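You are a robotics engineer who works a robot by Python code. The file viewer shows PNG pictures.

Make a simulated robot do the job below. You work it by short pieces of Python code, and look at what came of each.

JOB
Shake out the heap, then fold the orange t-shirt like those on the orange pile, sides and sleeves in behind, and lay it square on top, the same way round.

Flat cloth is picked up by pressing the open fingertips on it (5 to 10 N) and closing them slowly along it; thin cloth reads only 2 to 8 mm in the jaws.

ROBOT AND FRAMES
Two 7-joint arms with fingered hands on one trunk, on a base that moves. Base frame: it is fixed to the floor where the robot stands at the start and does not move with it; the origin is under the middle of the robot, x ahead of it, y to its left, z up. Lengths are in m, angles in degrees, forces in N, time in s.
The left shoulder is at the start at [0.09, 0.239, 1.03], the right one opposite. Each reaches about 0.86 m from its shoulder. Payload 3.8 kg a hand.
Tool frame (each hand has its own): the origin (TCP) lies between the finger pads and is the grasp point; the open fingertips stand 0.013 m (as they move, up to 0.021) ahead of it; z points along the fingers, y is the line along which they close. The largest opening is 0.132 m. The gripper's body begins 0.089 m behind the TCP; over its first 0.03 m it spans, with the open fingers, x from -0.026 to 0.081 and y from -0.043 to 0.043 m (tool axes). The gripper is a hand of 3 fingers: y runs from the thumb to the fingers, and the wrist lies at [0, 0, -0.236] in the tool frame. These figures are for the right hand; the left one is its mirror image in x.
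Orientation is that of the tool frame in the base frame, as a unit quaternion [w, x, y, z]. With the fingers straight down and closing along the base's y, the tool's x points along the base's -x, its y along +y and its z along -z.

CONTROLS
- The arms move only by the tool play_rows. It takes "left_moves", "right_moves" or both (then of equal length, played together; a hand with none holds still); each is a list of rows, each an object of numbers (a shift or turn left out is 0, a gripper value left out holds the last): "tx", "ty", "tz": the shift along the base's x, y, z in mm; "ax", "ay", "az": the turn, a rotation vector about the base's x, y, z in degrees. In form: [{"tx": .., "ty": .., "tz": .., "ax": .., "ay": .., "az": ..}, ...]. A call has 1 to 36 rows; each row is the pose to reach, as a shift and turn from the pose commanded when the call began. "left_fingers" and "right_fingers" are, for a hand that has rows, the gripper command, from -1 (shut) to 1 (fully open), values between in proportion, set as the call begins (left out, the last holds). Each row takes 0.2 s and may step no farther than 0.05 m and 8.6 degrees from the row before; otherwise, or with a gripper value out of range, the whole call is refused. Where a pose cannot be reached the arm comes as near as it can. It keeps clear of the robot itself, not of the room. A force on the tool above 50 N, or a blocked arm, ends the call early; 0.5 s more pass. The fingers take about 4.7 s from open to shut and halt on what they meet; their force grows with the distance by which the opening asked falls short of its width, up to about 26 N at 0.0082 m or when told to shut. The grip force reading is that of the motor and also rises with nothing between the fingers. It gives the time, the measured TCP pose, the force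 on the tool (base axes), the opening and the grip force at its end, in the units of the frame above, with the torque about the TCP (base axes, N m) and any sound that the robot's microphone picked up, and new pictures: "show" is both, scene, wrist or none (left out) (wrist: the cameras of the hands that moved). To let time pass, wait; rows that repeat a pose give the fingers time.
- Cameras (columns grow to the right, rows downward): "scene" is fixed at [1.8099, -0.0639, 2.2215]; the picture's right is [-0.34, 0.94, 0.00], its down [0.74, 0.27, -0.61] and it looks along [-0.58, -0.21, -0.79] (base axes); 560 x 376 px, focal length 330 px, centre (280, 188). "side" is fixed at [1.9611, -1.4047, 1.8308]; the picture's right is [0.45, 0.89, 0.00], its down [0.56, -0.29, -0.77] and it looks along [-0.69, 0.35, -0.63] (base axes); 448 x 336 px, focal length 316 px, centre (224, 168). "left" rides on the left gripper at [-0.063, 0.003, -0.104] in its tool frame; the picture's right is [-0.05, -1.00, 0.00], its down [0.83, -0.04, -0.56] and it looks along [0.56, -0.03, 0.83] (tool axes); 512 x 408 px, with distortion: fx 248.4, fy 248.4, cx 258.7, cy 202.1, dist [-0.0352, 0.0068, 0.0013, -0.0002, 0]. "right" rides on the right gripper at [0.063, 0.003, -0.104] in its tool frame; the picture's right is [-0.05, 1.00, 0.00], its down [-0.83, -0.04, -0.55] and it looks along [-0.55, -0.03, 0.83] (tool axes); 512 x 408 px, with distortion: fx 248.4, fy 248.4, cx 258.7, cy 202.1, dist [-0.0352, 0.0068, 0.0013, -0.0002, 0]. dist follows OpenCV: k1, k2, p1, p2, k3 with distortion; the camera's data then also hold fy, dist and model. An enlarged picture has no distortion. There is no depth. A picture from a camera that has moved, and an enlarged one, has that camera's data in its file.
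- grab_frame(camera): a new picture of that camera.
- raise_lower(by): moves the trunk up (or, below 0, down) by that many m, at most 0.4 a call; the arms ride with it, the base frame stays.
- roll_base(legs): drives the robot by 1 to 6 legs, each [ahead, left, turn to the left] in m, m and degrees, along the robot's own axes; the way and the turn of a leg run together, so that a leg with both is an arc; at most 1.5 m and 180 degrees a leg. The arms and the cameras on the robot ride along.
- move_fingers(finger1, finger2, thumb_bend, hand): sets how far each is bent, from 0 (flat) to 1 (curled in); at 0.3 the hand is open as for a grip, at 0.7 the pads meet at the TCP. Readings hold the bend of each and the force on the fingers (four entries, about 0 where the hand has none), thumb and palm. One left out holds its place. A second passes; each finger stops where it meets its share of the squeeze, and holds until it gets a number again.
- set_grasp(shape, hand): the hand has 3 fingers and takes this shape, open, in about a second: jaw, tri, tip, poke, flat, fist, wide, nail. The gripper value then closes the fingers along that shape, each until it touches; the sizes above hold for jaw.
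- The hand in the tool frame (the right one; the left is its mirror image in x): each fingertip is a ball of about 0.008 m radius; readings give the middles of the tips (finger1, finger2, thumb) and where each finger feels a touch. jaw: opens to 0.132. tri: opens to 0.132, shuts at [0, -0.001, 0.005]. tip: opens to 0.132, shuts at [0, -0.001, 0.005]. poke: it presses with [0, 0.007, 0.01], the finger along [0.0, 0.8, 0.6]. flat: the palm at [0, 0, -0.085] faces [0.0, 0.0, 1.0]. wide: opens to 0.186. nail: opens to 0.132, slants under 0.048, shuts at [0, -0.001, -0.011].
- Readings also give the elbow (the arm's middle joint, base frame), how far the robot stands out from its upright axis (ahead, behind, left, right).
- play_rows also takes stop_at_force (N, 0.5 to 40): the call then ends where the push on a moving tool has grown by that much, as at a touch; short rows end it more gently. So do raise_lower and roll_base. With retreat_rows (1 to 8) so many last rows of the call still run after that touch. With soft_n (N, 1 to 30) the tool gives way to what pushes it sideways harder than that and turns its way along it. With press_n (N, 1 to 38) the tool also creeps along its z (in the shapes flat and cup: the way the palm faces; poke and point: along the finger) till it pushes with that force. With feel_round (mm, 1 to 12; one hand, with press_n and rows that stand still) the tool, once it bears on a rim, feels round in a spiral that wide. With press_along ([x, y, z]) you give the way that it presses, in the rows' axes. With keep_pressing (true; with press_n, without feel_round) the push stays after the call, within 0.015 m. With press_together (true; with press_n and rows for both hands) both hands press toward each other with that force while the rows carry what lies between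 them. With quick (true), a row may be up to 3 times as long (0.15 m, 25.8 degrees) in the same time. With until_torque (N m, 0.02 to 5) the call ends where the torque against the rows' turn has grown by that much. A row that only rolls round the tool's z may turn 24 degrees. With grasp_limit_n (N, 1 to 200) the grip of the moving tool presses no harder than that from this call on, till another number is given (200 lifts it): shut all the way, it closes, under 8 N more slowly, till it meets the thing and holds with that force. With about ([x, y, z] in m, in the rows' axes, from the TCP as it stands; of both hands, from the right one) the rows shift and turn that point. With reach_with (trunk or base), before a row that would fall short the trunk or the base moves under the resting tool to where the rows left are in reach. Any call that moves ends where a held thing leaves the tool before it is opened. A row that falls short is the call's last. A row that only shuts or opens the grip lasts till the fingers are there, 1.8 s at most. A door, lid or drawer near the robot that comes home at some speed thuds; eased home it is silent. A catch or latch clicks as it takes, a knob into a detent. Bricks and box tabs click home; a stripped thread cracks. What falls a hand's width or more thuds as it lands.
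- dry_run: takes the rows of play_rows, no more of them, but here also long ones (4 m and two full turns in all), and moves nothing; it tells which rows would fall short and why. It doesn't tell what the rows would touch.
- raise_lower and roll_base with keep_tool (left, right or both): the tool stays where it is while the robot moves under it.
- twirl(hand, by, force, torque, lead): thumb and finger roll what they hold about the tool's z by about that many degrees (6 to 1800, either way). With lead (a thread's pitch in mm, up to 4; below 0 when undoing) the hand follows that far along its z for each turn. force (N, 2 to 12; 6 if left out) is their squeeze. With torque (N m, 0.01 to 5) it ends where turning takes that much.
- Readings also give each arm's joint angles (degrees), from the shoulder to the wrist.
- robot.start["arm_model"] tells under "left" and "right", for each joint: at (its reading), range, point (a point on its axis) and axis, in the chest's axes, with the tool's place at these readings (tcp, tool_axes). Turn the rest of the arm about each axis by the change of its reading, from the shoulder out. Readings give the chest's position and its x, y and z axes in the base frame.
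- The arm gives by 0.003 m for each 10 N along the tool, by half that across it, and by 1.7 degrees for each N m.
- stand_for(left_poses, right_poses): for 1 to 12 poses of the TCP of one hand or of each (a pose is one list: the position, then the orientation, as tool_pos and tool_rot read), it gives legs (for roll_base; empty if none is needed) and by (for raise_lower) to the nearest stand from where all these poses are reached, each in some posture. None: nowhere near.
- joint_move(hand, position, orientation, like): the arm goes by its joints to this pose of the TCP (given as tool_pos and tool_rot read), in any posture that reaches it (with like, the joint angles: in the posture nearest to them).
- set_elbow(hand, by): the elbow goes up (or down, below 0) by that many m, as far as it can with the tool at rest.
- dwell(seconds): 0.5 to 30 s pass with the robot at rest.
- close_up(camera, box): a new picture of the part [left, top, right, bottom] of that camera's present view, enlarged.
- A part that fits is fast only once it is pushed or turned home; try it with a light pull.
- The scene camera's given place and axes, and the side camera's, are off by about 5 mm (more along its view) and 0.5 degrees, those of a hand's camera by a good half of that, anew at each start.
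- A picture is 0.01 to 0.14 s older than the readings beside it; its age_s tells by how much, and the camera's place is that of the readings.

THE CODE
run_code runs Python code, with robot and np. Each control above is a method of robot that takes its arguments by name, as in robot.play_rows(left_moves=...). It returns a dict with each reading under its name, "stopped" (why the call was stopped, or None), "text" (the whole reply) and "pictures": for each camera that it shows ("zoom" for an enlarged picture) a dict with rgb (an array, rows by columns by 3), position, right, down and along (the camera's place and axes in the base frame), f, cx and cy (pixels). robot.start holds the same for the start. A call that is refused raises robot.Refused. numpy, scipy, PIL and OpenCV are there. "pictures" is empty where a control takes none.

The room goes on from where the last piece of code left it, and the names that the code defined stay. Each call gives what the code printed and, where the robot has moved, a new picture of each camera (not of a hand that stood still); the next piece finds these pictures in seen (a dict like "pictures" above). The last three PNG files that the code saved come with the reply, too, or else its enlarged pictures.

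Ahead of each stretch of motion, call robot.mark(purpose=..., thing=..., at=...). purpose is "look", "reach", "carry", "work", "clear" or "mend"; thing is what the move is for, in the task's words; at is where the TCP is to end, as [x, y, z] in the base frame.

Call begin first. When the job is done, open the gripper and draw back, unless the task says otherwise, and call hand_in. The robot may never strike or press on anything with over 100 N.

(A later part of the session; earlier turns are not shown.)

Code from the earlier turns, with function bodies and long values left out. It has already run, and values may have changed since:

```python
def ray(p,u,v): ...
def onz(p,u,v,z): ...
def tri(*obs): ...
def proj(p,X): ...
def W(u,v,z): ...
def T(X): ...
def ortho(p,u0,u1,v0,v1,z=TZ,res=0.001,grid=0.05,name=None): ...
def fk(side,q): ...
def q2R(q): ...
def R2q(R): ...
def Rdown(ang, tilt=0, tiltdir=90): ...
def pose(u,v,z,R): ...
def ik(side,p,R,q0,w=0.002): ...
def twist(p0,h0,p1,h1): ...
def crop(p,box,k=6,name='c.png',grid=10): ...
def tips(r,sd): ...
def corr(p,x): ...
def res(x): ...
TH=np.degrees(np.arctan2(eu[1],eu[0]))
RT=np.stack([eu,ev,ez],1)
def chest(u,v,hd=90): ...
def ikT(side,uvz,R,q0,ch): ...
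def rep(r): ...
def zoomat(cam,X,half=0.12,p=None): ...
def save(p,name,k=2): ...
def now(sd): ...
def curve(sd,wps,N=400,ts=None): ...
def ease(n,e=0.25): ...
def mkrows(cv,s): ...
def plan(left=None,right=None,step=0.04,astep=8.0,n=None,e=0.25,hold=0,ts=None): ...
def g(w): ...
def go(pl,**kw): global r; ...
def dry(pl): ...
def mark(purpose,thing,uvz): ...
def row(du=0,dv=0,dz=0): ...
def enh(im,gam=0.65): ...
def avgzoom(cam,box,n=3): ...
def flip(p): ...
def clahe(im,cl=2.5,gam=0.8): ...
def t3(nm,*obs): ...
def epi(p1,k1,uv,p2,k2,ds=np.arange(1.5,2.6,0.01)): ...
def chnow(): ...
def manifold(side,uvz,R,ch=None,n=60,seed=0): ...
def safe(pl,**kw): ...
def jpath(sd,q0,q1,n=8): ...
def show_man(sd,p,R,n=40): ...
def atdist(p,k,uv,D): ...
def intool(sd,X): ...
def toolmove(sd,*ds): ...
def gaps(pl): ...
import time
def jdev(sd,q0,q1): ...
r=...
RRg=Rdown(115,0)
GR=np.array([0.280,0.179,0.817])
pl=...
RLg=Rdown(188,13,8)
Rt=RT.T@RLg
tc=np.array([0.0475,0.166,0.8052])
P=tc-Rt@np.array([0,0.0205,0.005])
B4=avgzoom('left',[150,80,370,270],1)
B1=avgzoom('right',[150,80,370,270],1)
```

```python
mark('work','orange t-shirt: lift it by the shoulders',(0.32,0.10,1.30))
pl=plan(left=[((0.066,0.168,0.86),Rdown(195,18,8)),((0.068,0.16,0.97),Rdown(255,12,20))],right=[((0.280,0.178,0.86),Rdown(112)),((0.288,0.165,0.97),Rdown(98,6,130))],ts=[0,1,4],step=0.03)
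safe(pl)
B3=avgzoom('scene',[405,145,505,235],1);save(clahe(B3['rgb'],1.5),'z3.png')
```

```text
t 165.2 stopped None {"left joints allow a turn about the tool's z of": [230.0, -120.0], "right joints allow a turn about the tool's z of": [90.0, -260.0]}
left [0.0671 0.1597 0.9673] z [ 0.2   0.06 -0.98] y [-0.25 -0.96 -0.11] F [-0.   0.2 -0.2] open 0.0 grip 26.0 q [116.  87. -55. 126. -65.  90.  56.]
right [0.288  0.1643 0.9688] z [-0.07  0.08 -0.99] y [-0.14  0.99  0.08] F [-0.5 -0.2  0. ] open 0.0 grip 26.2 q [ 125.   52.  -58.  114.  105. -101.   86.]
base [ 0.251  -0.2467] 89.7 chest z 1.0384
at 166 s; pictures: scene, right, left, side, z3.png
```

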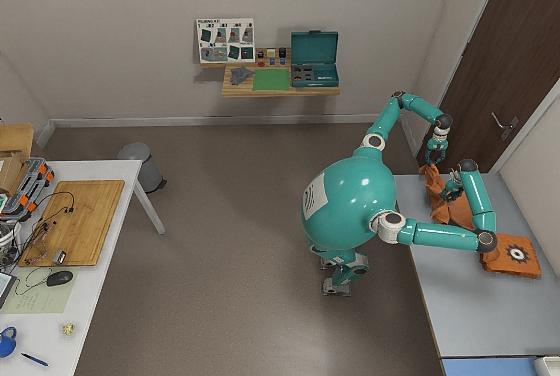

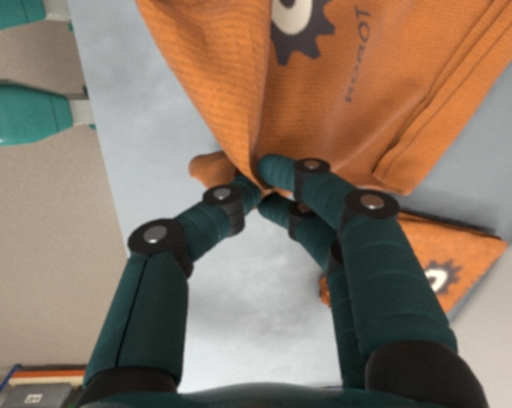

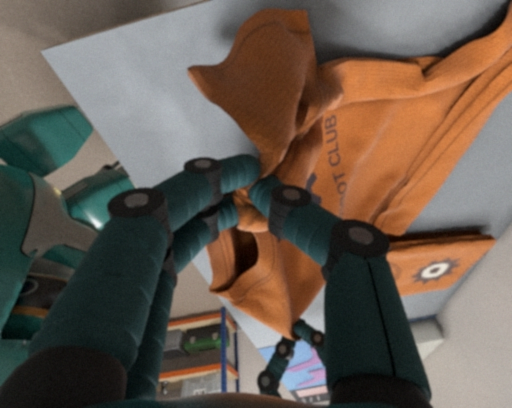

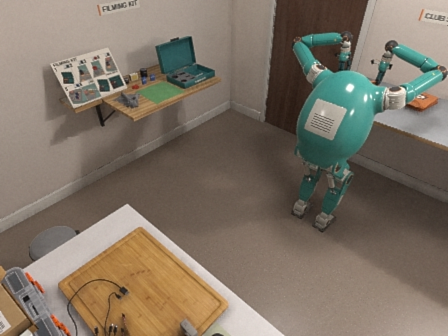

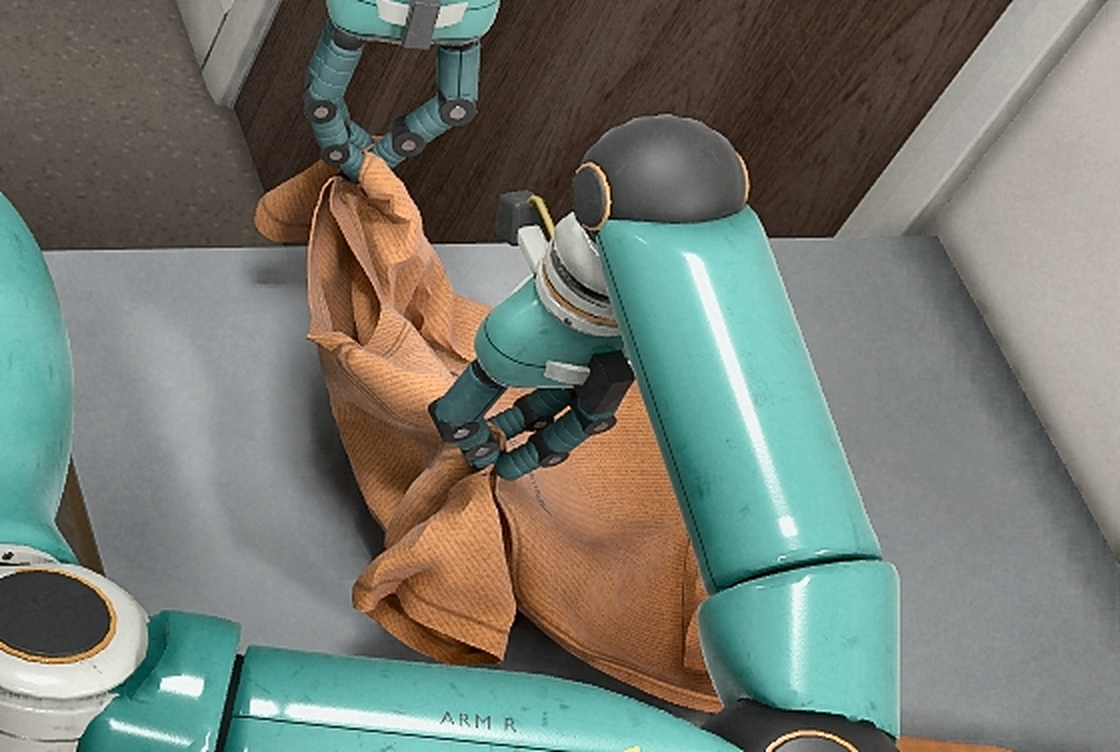

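```python
B3=avgzoom('scene',[420,155,470,200],2);save(clahe(B3['rgb'],2),'z3.png')
B4=avgzoom('left',[170,120,350,350],2);save(clahe(B4['rgb'],2),'z1.png')
```

```text
at 167 s; pictures: z3.png, z1.png
```

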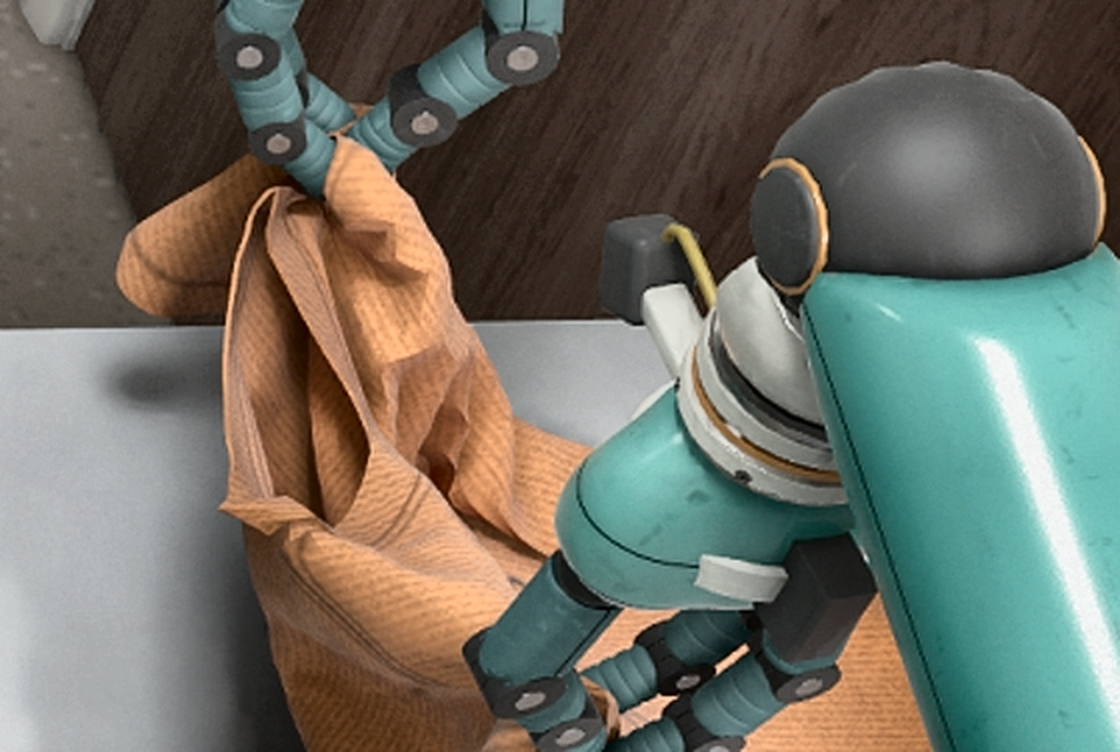

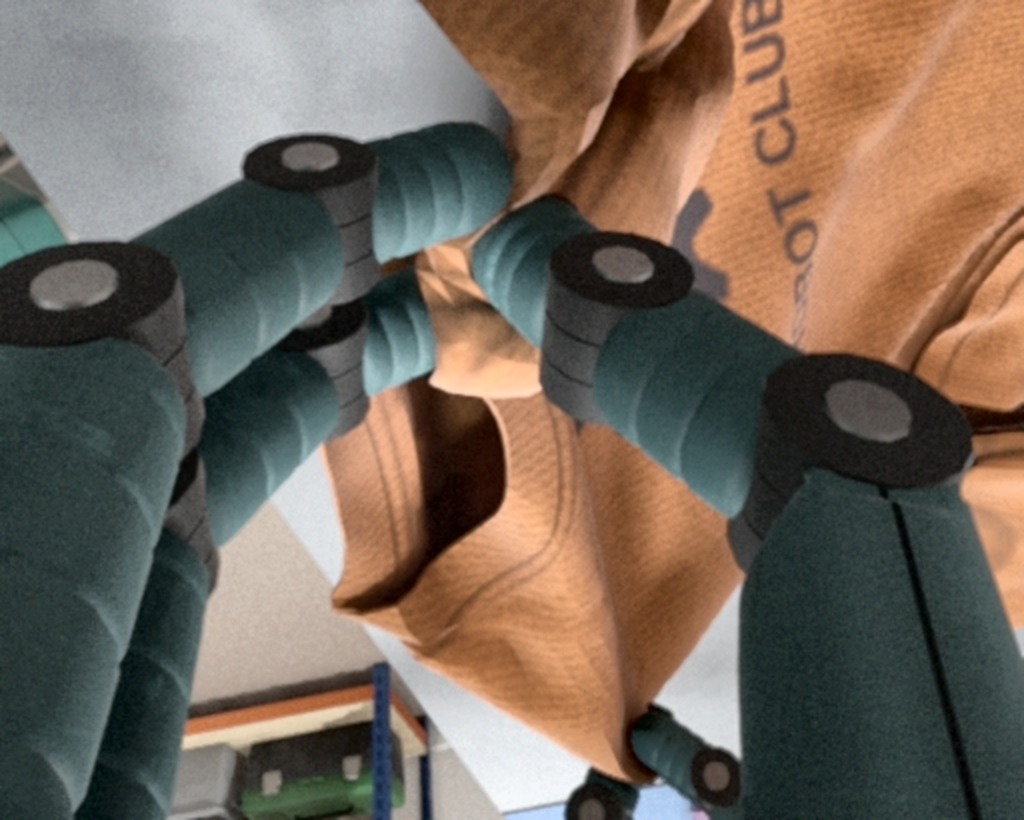

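```python
pl=plan(left=[((0.035,0.155,1.0),Rdown(268,12,20))],right=[((0.320,0.155,1.0),Rdown(92,10,150))],step=0.01,e=0)
safe(pl,stop_at_force=3)
print(np.linalg.norm(np.array(r['left_tool_pos'])-r['right_tool_pos']))
B3=avgzoom('scene',[410,145,490,215],1);save(clahe(B3['rgb'],2),'z3.png')
B4=avgzoom('left',[170,120,350,350],1);save(clahe(B4['rgb'],2),'z1.png')
```

```text
t 169.1 stopped None {"left joints allow a turn about the tool's z of": [240.0, -110.0], "right joints allow a turn about the tool's z of": [90.0, -260.0]}
left [0.0357 0.1547 0.9996] z [ 0.19  0.07 -0.98] y [-0.02 -1.   -0.08] F [2.5 0.2 0.1] open 0.0 grip 26.0 q [118.  93. -53. 123. -60.  94.  64.]
right [0.3197 0.1547 1.    ] z [-0.15  0.09 -0.98] y [-0.03  0.99  0.1 ] F [-2.4 -0.1 -0.6] open 0.0 grip 25.3 q [125.  61. -53. 119. 110. -99.  89.]
base [ 0.2511 -0.2466] 89.7 chest z 1.0378
0.28401234128114927
at 170 s; pictures: scene, right, left, side, z3.png, z1.png
```

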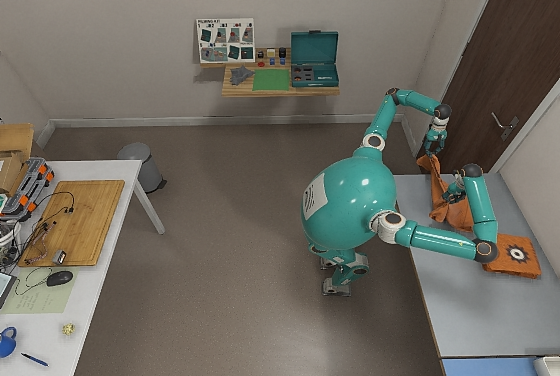

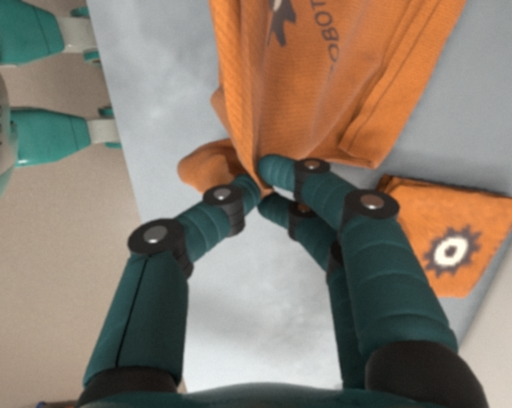

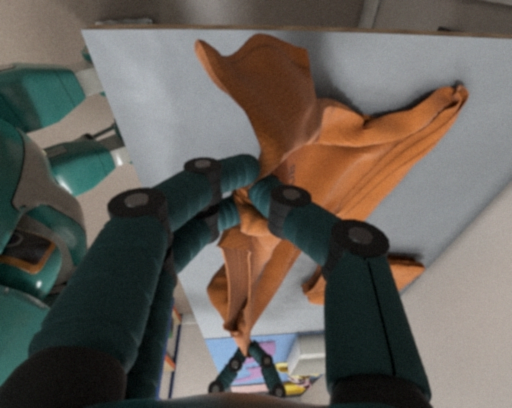

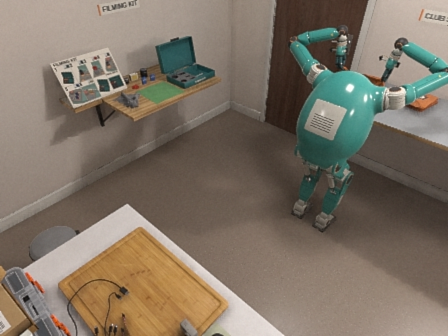

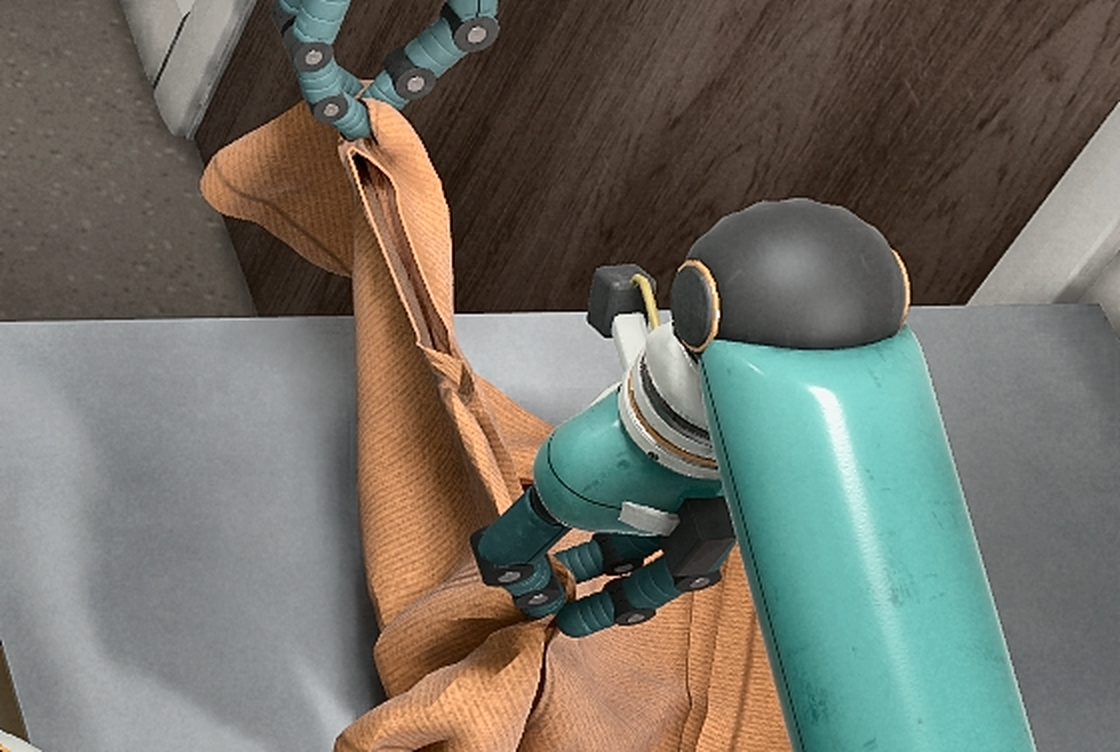

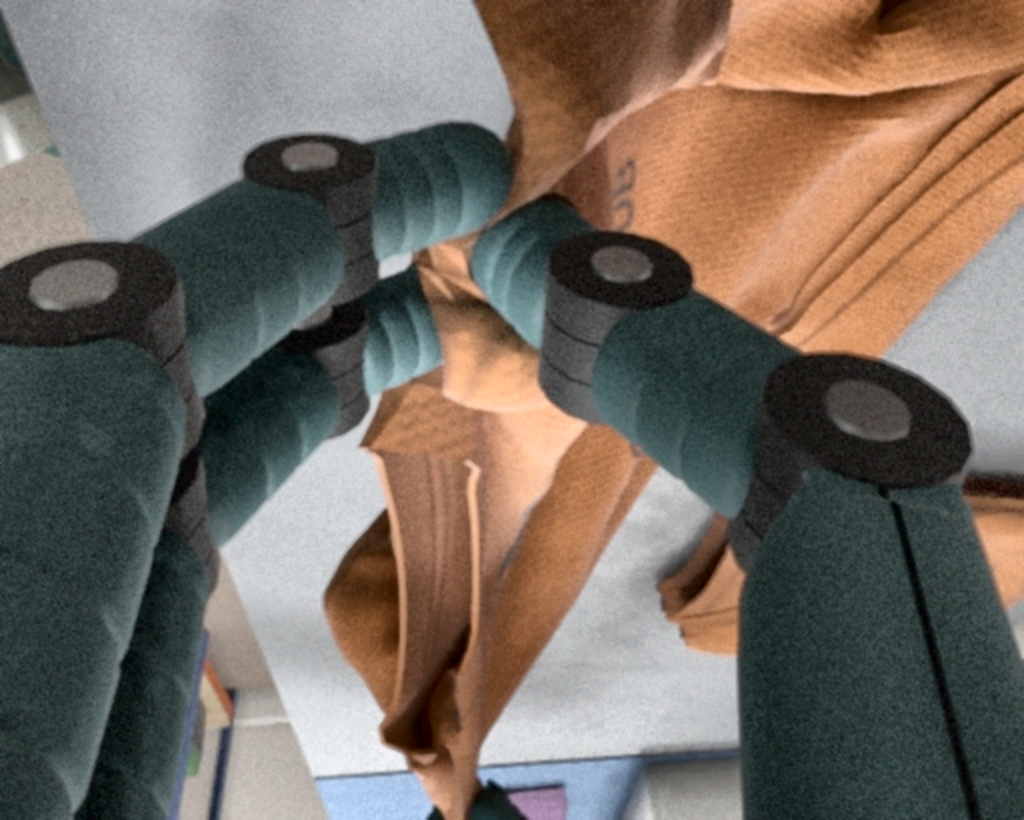

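```python
mark('mend','orange t-shirt: draw the pleat out of the left shoulder',(0.015,0.155,1.0))
safe(plan(left=[((0.018,0.1547,1.0),None)],step=0.002,e=0,hold=2),grasp_limit_n=2,left_fingers=-1)
print(np.linalg.norm(np.array(r['left_tool_pos'])-r['right_tool_pos']))
B3=avgzoom('scene',[410,145,490,215],1);save(clahe(B3['rgb'],2),'z3.png')
B4=avgzoom('left',[170,120,350,350],1);save(clahe(B4['rgb'],2),'z1.png')
```

```text
t 172.6 stopped None {"left joints allow a turn about the tool's z of": [240.0, -110.0]}
left [0.0174 0.1548 1.0006] z [ 0.19  0.07 -0.98] y [-0.02 -1.   -0.08] F [ 2.4 -0.2 -0.1] open 0.0 grip 1.7 q [117.  96. -53. 123. -59.  95.  60.]
right [0.3197 0.1547 0.9999] z [-0.15  0.09 -0.98] y [-0.03  0.99  0.1 ] F [-2.   0.1 -0.5] open 0.0 grip 26.1 q [125.  61. -53. 119. 110. -99.  89.]
base [ 0.251  -0.2467] 89.7 chest z 1.0378
0.3023649119855014
at 173 s; pictures: scene, left, side, z3.png, z1.png
```

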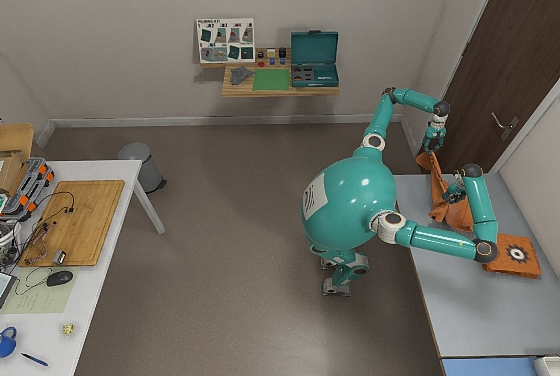

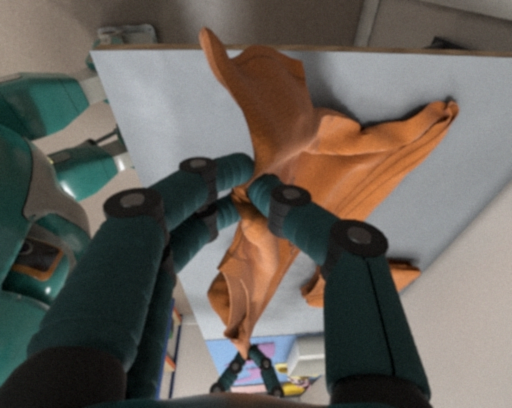

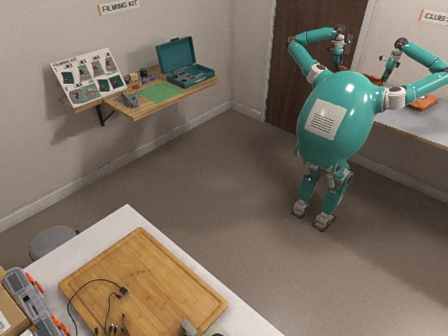

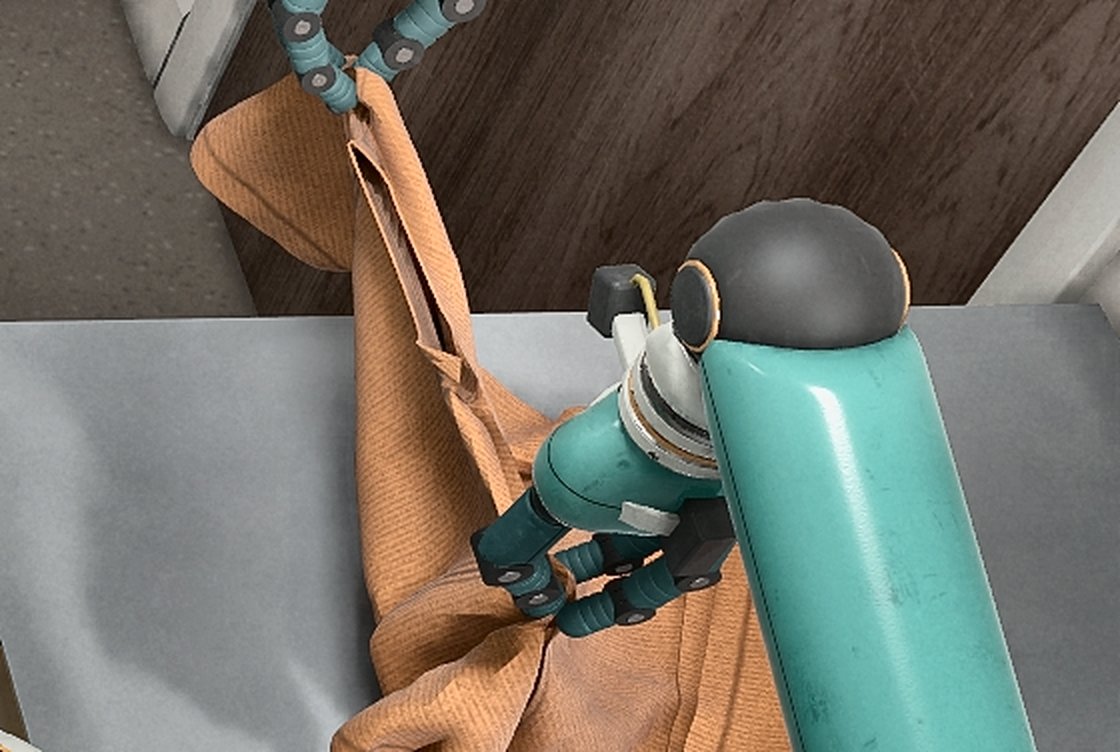

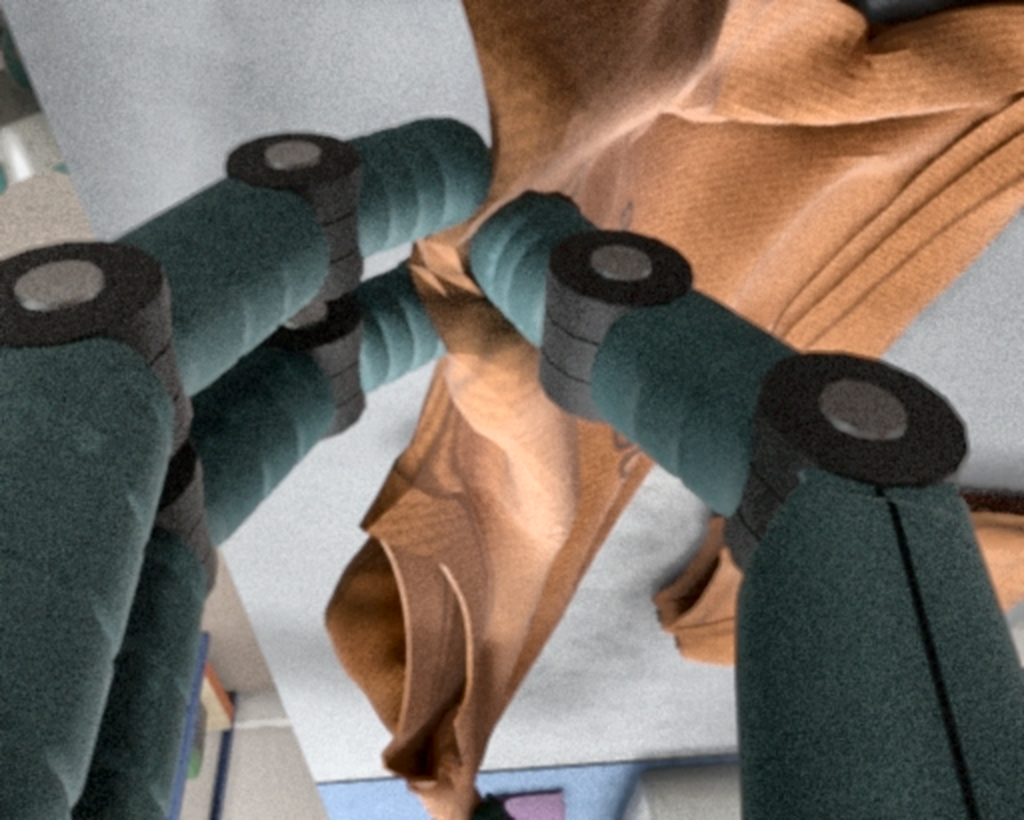

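```python
safe(plan(left=[((-0.003,0.1547,1.0),None)],step=0.0025,e=0,hold=2))
print(np.linalg.norm(np.array(r['left_tool_pos'])-r['right_tool_pos']))
B3=avgzoom('scene',[410,145,490,215],1);save(clahe(B3['rgb'],2),'z3.png')
B4=avgzoom('left',[170,120,350,350],1);save(clahe(B4['rgb'],2),'z1.png')
```

```text
t 175.1 stopped None {"left joints allow a turn about the tool's z of": [230.0, -110.0]}
left [-0.0026  0.1544  0.9994] z [ 0.19  0.07 -0.98] y [-0.02 -1.   -0.08] F [ 2.1 -0.  -0.2] open 0.0 grip 2.3 q [115. 100. -52. 122. -59.  94.  56.]
right [0.3197 0.1546 1.    ] z [-0.15  0.09 -0.98] y [-0.03  0.99  0.1 ] F [-1.7  0.1 -0.3] open 0.0 grip 26.1 q [125.  61. -53. 119. 110. -99.  89.]
base [ 0.251  -0.2467] 89.7 chest z 1.0378
0.3222501667959227
at 175 s; pictures: scene, left, side, z3.png, z1.png
```

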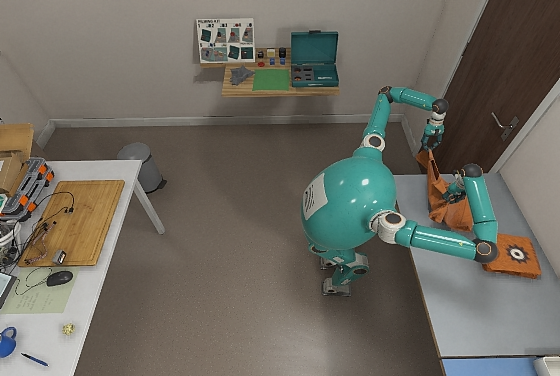

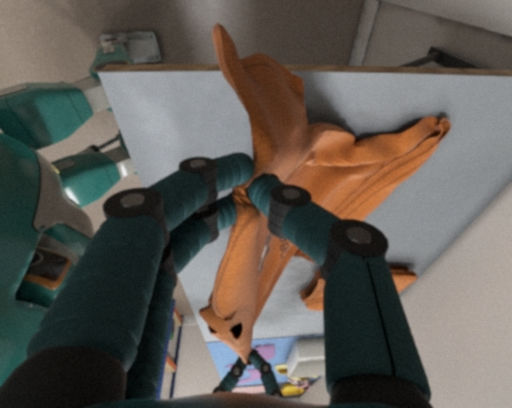

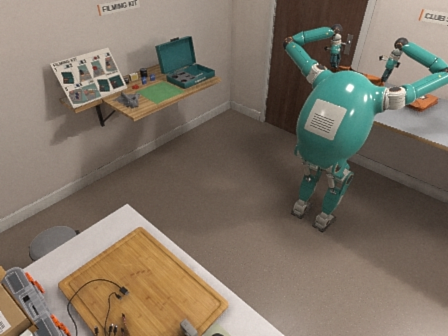

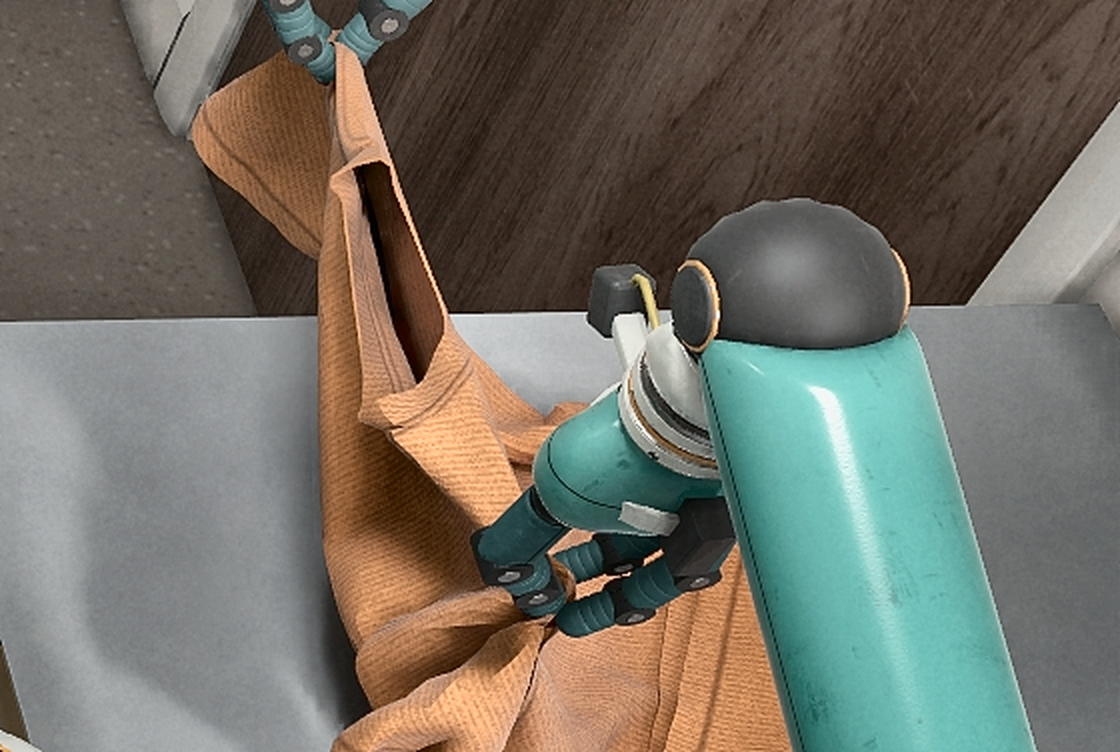

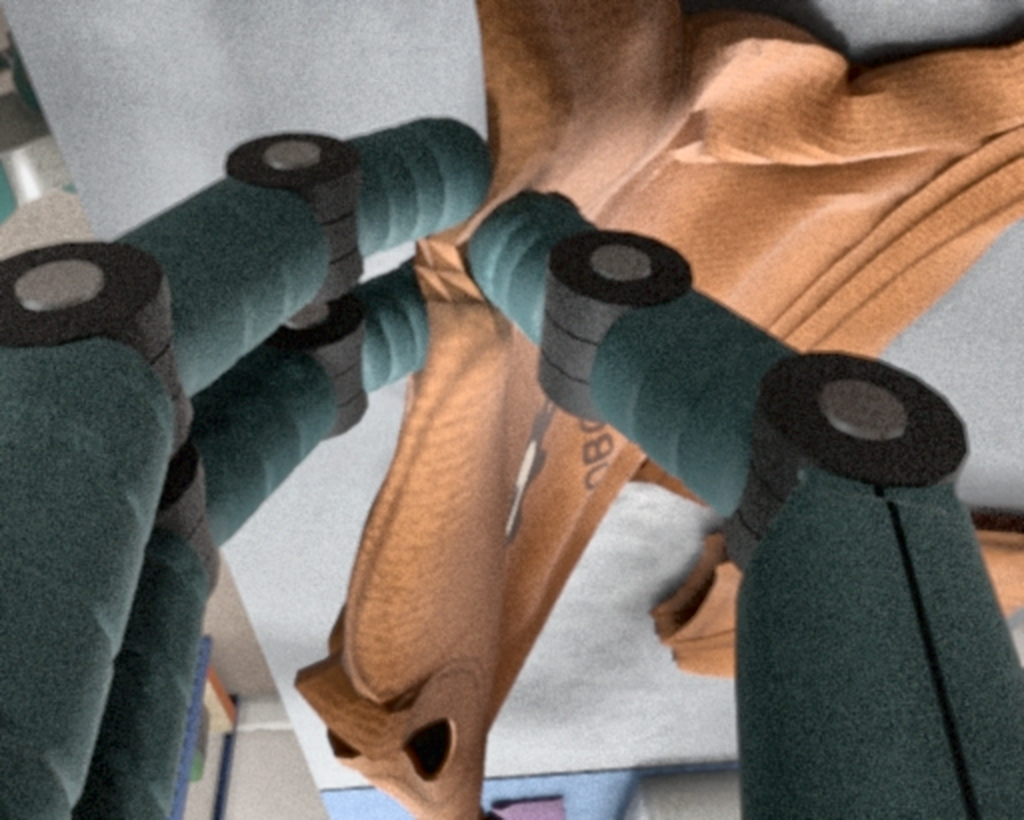

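```python
mark('work','orange t-shirt: lift it by the shoulders and shake it straight',(0.33,0.02,1.33))
go(dict(left_moves=[{}]),grasp_limit_n=200,left_fingers=-1)
pl=plan(left=[((0.03,0.14,1.10),Rdown(270,25,15)),((0.083,0.08,1.33),Rdown(270,52,20))],right=[((0.342,0.14,1.10),Rdown(90,25,160)),((0.392,0.08,1.33),Rdown(90,52,160))],ts=[0,1,3],step=0.04)
print(gaps(pl));safe(pl)
x,y,h=r['robot x, y, heading']
r=robot.roll_base(legs=[twist([x,y],h,W(0.19,-0.29,0),TH+90)]);rep(r)
B2=avgzoom('side',[320,0,448,110],1);B3=avgzoom('scene',[380,80,520,225],1)
save(clahe(B2['rgb'],2),'z2.png',2.4);save(clahe(B3['rgb'],2),'z3.png')
```

```text
t 175.8 stopped None {"left joints allow a turn about the tool's z of": [230.0, -110.0]}
left [-0.0026  0.1544  0.9994] z [ 0.19  0.07 -0.98] y [-0.02 -1.   -0.08] F [ 2.1  0.1 -0.3] open 0.0 grip 26.3 q [115. 100. -52. 122. -59.  94.  56.]
right [0.3197 0.1547 1.    ] z [-0.15  0.09 -0.98] y [-0.03  0.99  0.1 ] F [-1.7 -0.2 -0.5] open 0.0 grip 26.5 q [125.  61. -53. 119. 110. -99.  89.]
base [ 0.251  -0.2467] 89.7 chest z 1.0378
[0.321 0.319 0.315 0.313 0.311 0.309 0.308 0.308 0.308 0.308 0.309 0.309]
t 179.0 stopped None {"left joints allow a turn about the tool's z of": [260.0, -100.0], "right joints allow a turn about the tool's z of": [100.0, -260.0]}
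left [0.0829 0.08   1.3303] z [ 0.74  0.27 -0.62] y [ 0.13 -0.95 -0.27] F [ 1.6 -0.5 -0.5] open 0.0 grip 25.3 q [149.  86. -38.  94. -43.  98.  78.]
right [0.3925 0.0799 1.3296] z [-0.74  0.27 -0.61] y [0.12 0.96 0.27] F [-1.4 -0.  -1. ] open 0.0 grip 26.4 q [143.  78. -26.  95. 130. -99.  85.]
base [ 0.251  -0.2467] 89.7 chest z 1.0383
t 180.9 stopped None {}
left [0.0201 0.0377 1.3298] z [ 0.74  0.28 -0.62] y [ 0.13 -0.95 -0.28] F [ 1.8 -0.1 -0.7] open 0.0 grip 26.0 q [149.  86. -38.  94. -43.  97.  78.]
right [0.3296 0.0386 1.3297] z [-0.74  0.27 -0.61] y [0.12 0.96 0.27] F [-0.9 -0.1 -0.9] open 0.0 grip 26.5 q [143.  78. -26.  95. 130. -99.  85.]
base [ 0.1914 -0.2923] 90.0 chest z 1.0384
at 183 s; pictures: scene, right, left, side, z2.png, z3.png
```

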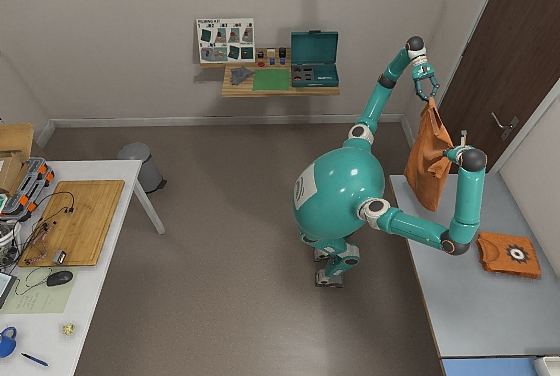

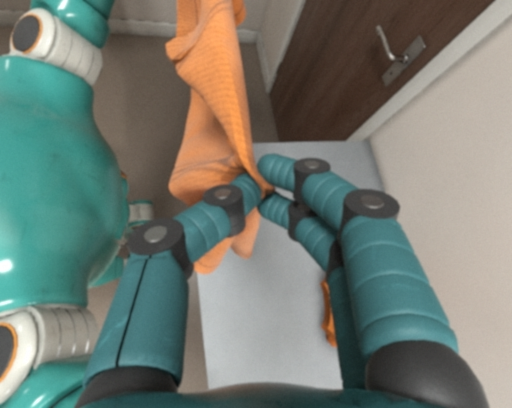

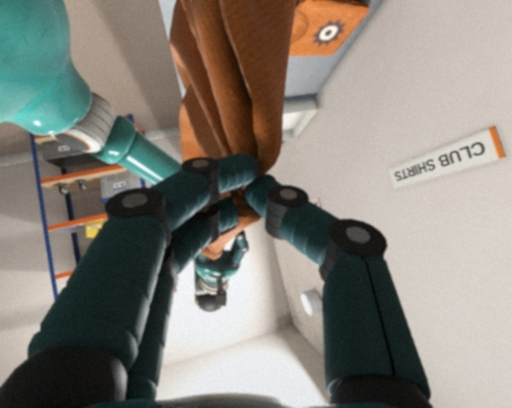

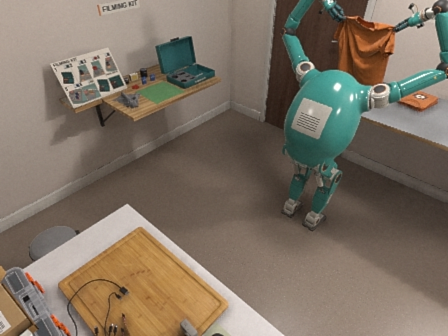

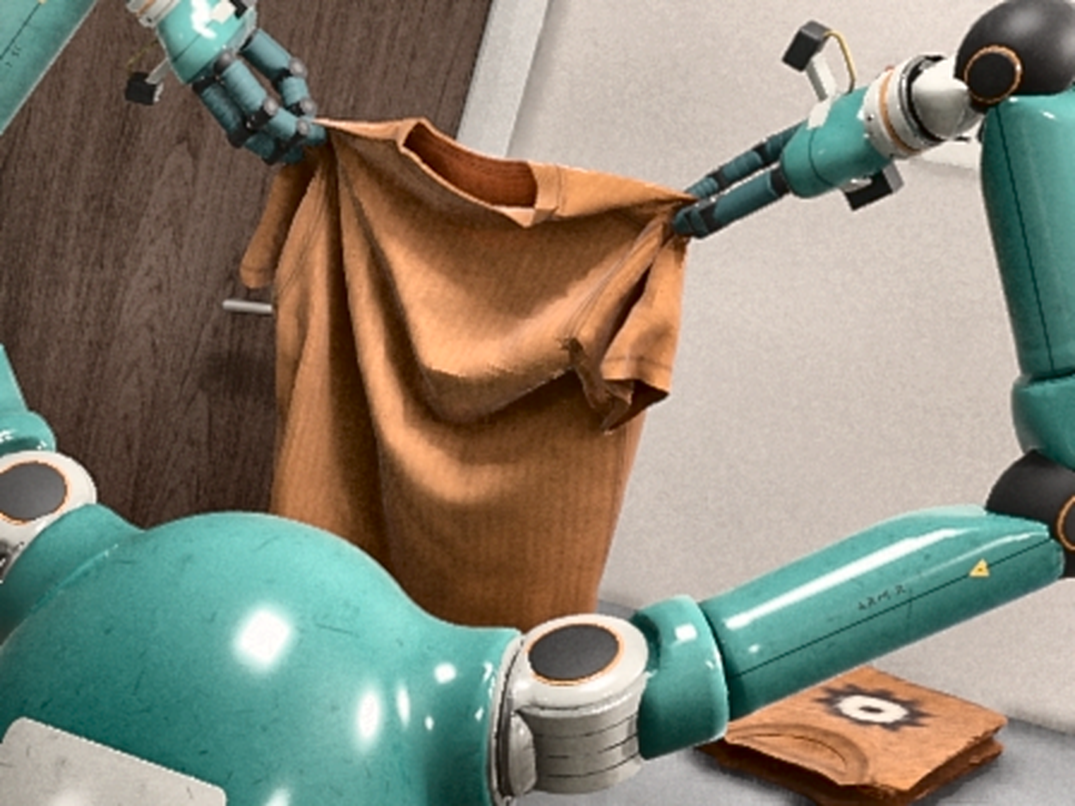

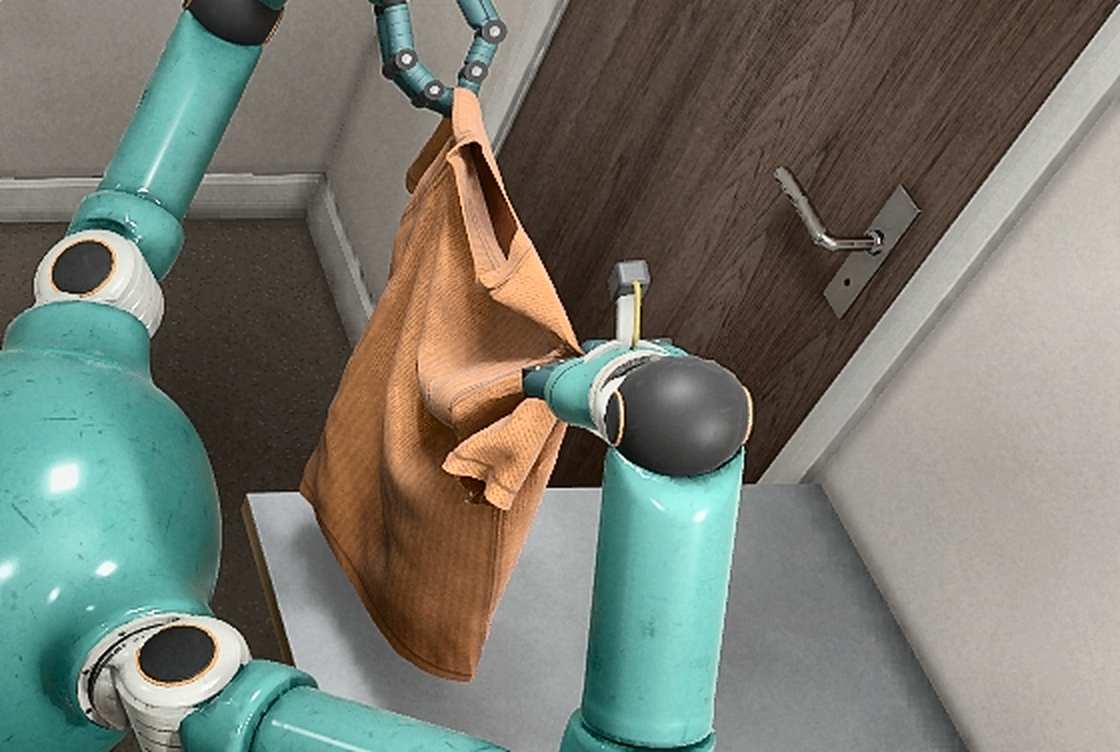

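```python
B2=avgzoom('side',[370,10,420,60],3);B3=avgzoom('scene',[400,135,470,215],1)
save(clahe(B2['rgb'],2),'z2.png',2.4);save(clahe(B3['rgb'],2),'z3.png')
B4=flip(avgzoom('left',[120,0,340,200],1));save(clahe(B4['rgb'],2),'z1.png')
```

```text
at 185 s; pictures: z2.png, z3.png, z1.png
```

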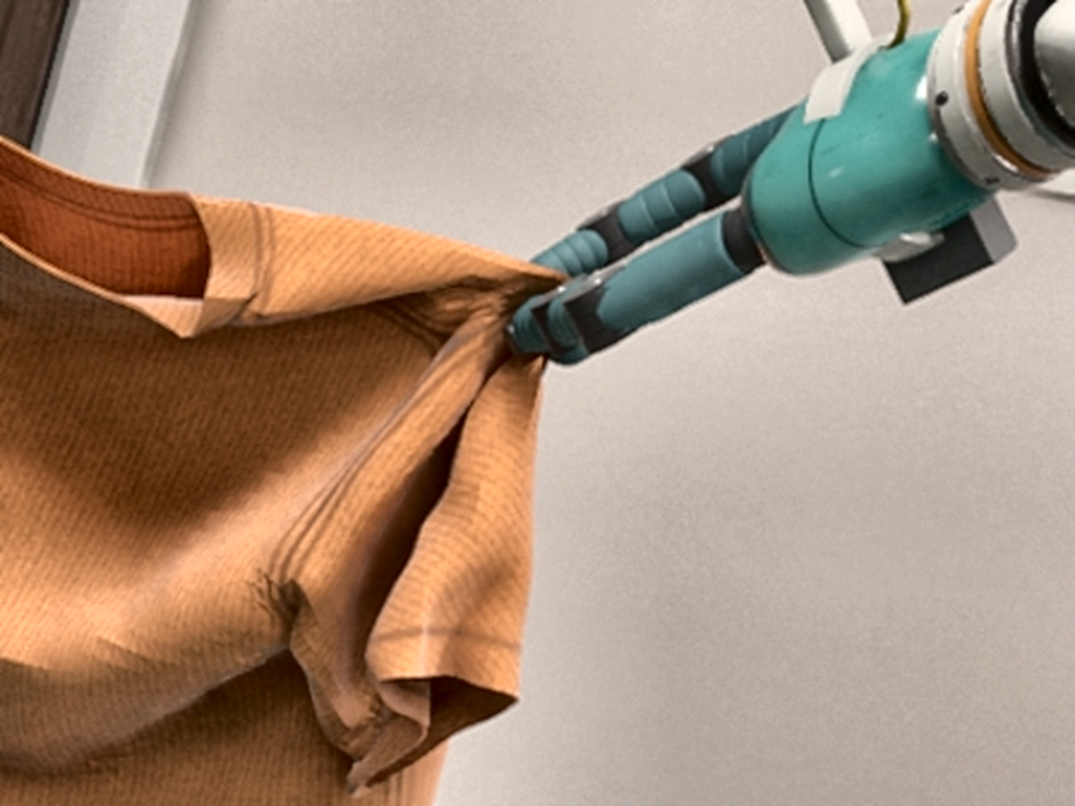

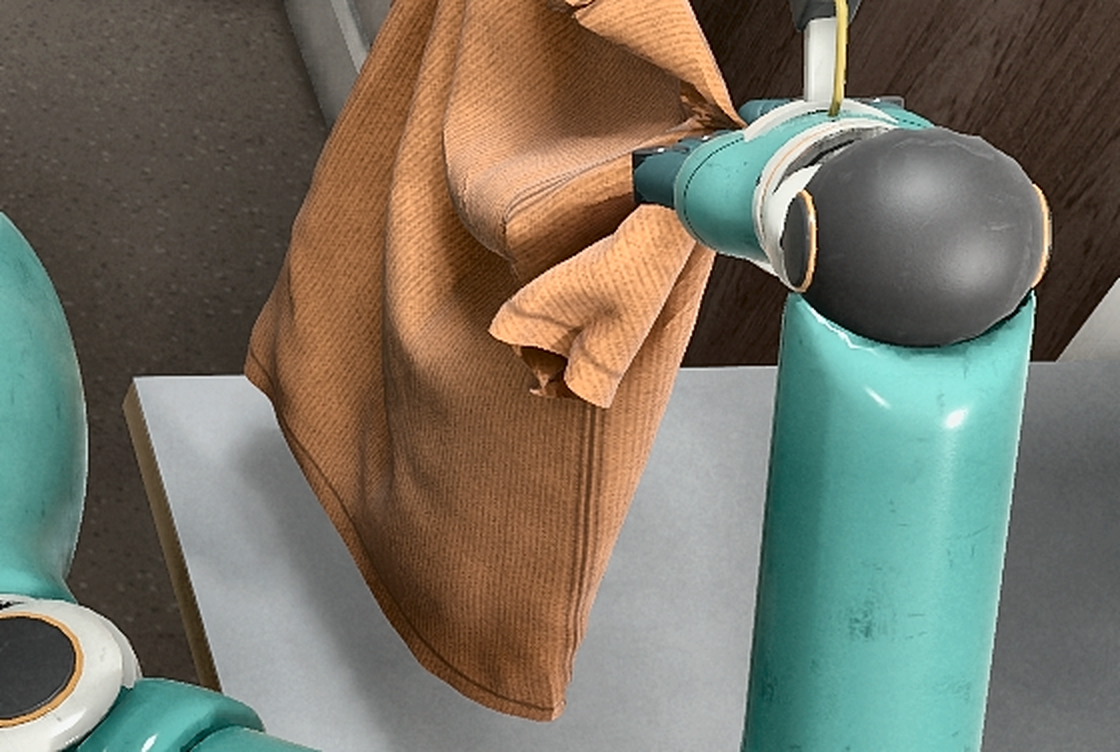

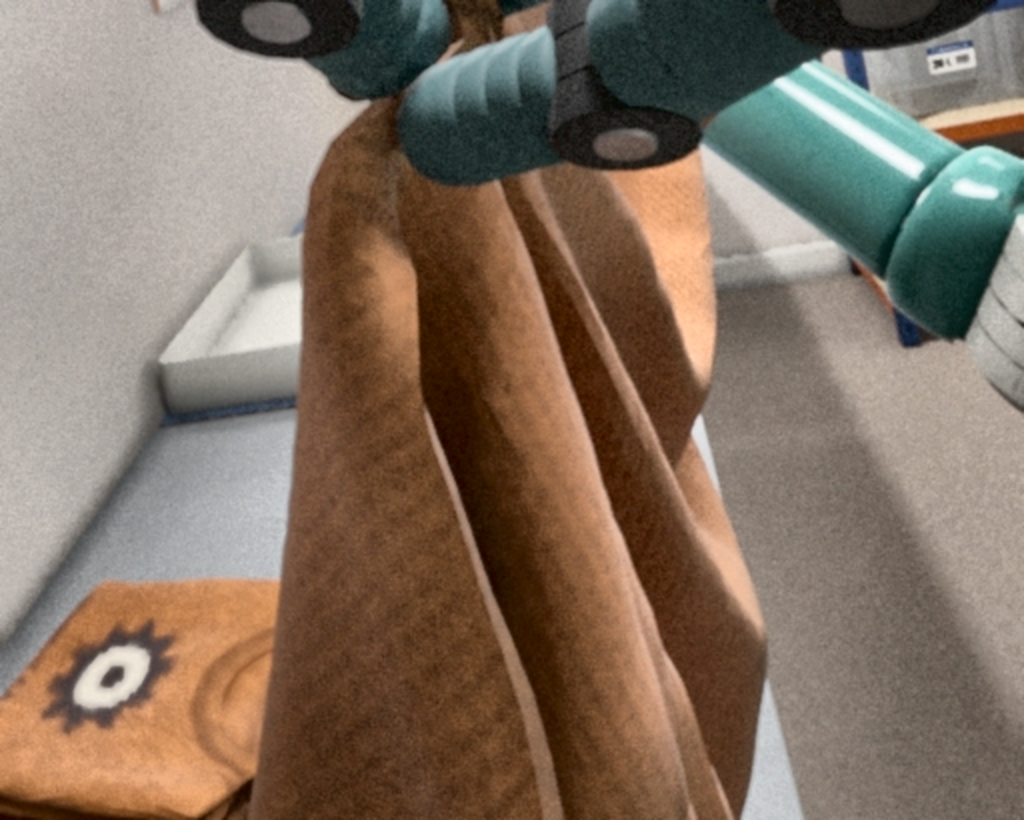

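```python
base=[(0.01,0.03),(0.05,-0.04),(0.0,0.045),(0.05,-0.04),(0.0,0.04),(0.01,-0.01),(0.0,-0.01),(0,-0.01),(0,-0.01)]
shL=[row(-0.003,v,z) for v,z in base];shR=[row(0.003,v,z) for v,z in base]
safe(dict(left_moves=shL,right_moves=shR),quick=True)
time.sleep(2)
B2=avgzoom('side',[320,0,448,110],1);B3=avgzoom('scene',[380,80,520,225],1)
save(clahe(B2['rgb'],2),'z2.png',2.4);save(clahe(B3['rgb'],2),'z3.png')
B1=avgzoom('right',[130,0,330,290],1);save(clahe(B1['rgb'],2),'z1.png')
```

```text
t 187.8 stopped None {"left joints allow a turn about the tool's z of": [260.0, -100.0], "right joints allow a turn about the tool's z of": [100.0, -260.0]}
left [0.0182 0.0378 1.3195] z [ 0.74  0.28 -0.62] y [ 0.13 -0.95 -0.27] F [ 2.  -0.1 -0.6] open 0.0 grip 26.3 q [146.  88. -37.  96. -42.  96.  78.]
right [0.3341 0.0391 1.3196] z [-0.74  0.27 -0.61] y [0.12 0.96 0.27] F [-1.8 -0.2 -0.8] open 0.0 grip 25.5 q [144.  82. -32.  97. 134. -95.  82.]
base [ 0.1913 -0.2924] 90.0 chest z 1.0388
at 189 s; pictures: scene, right, left, side, z2.png, z3.png, z1.png
```

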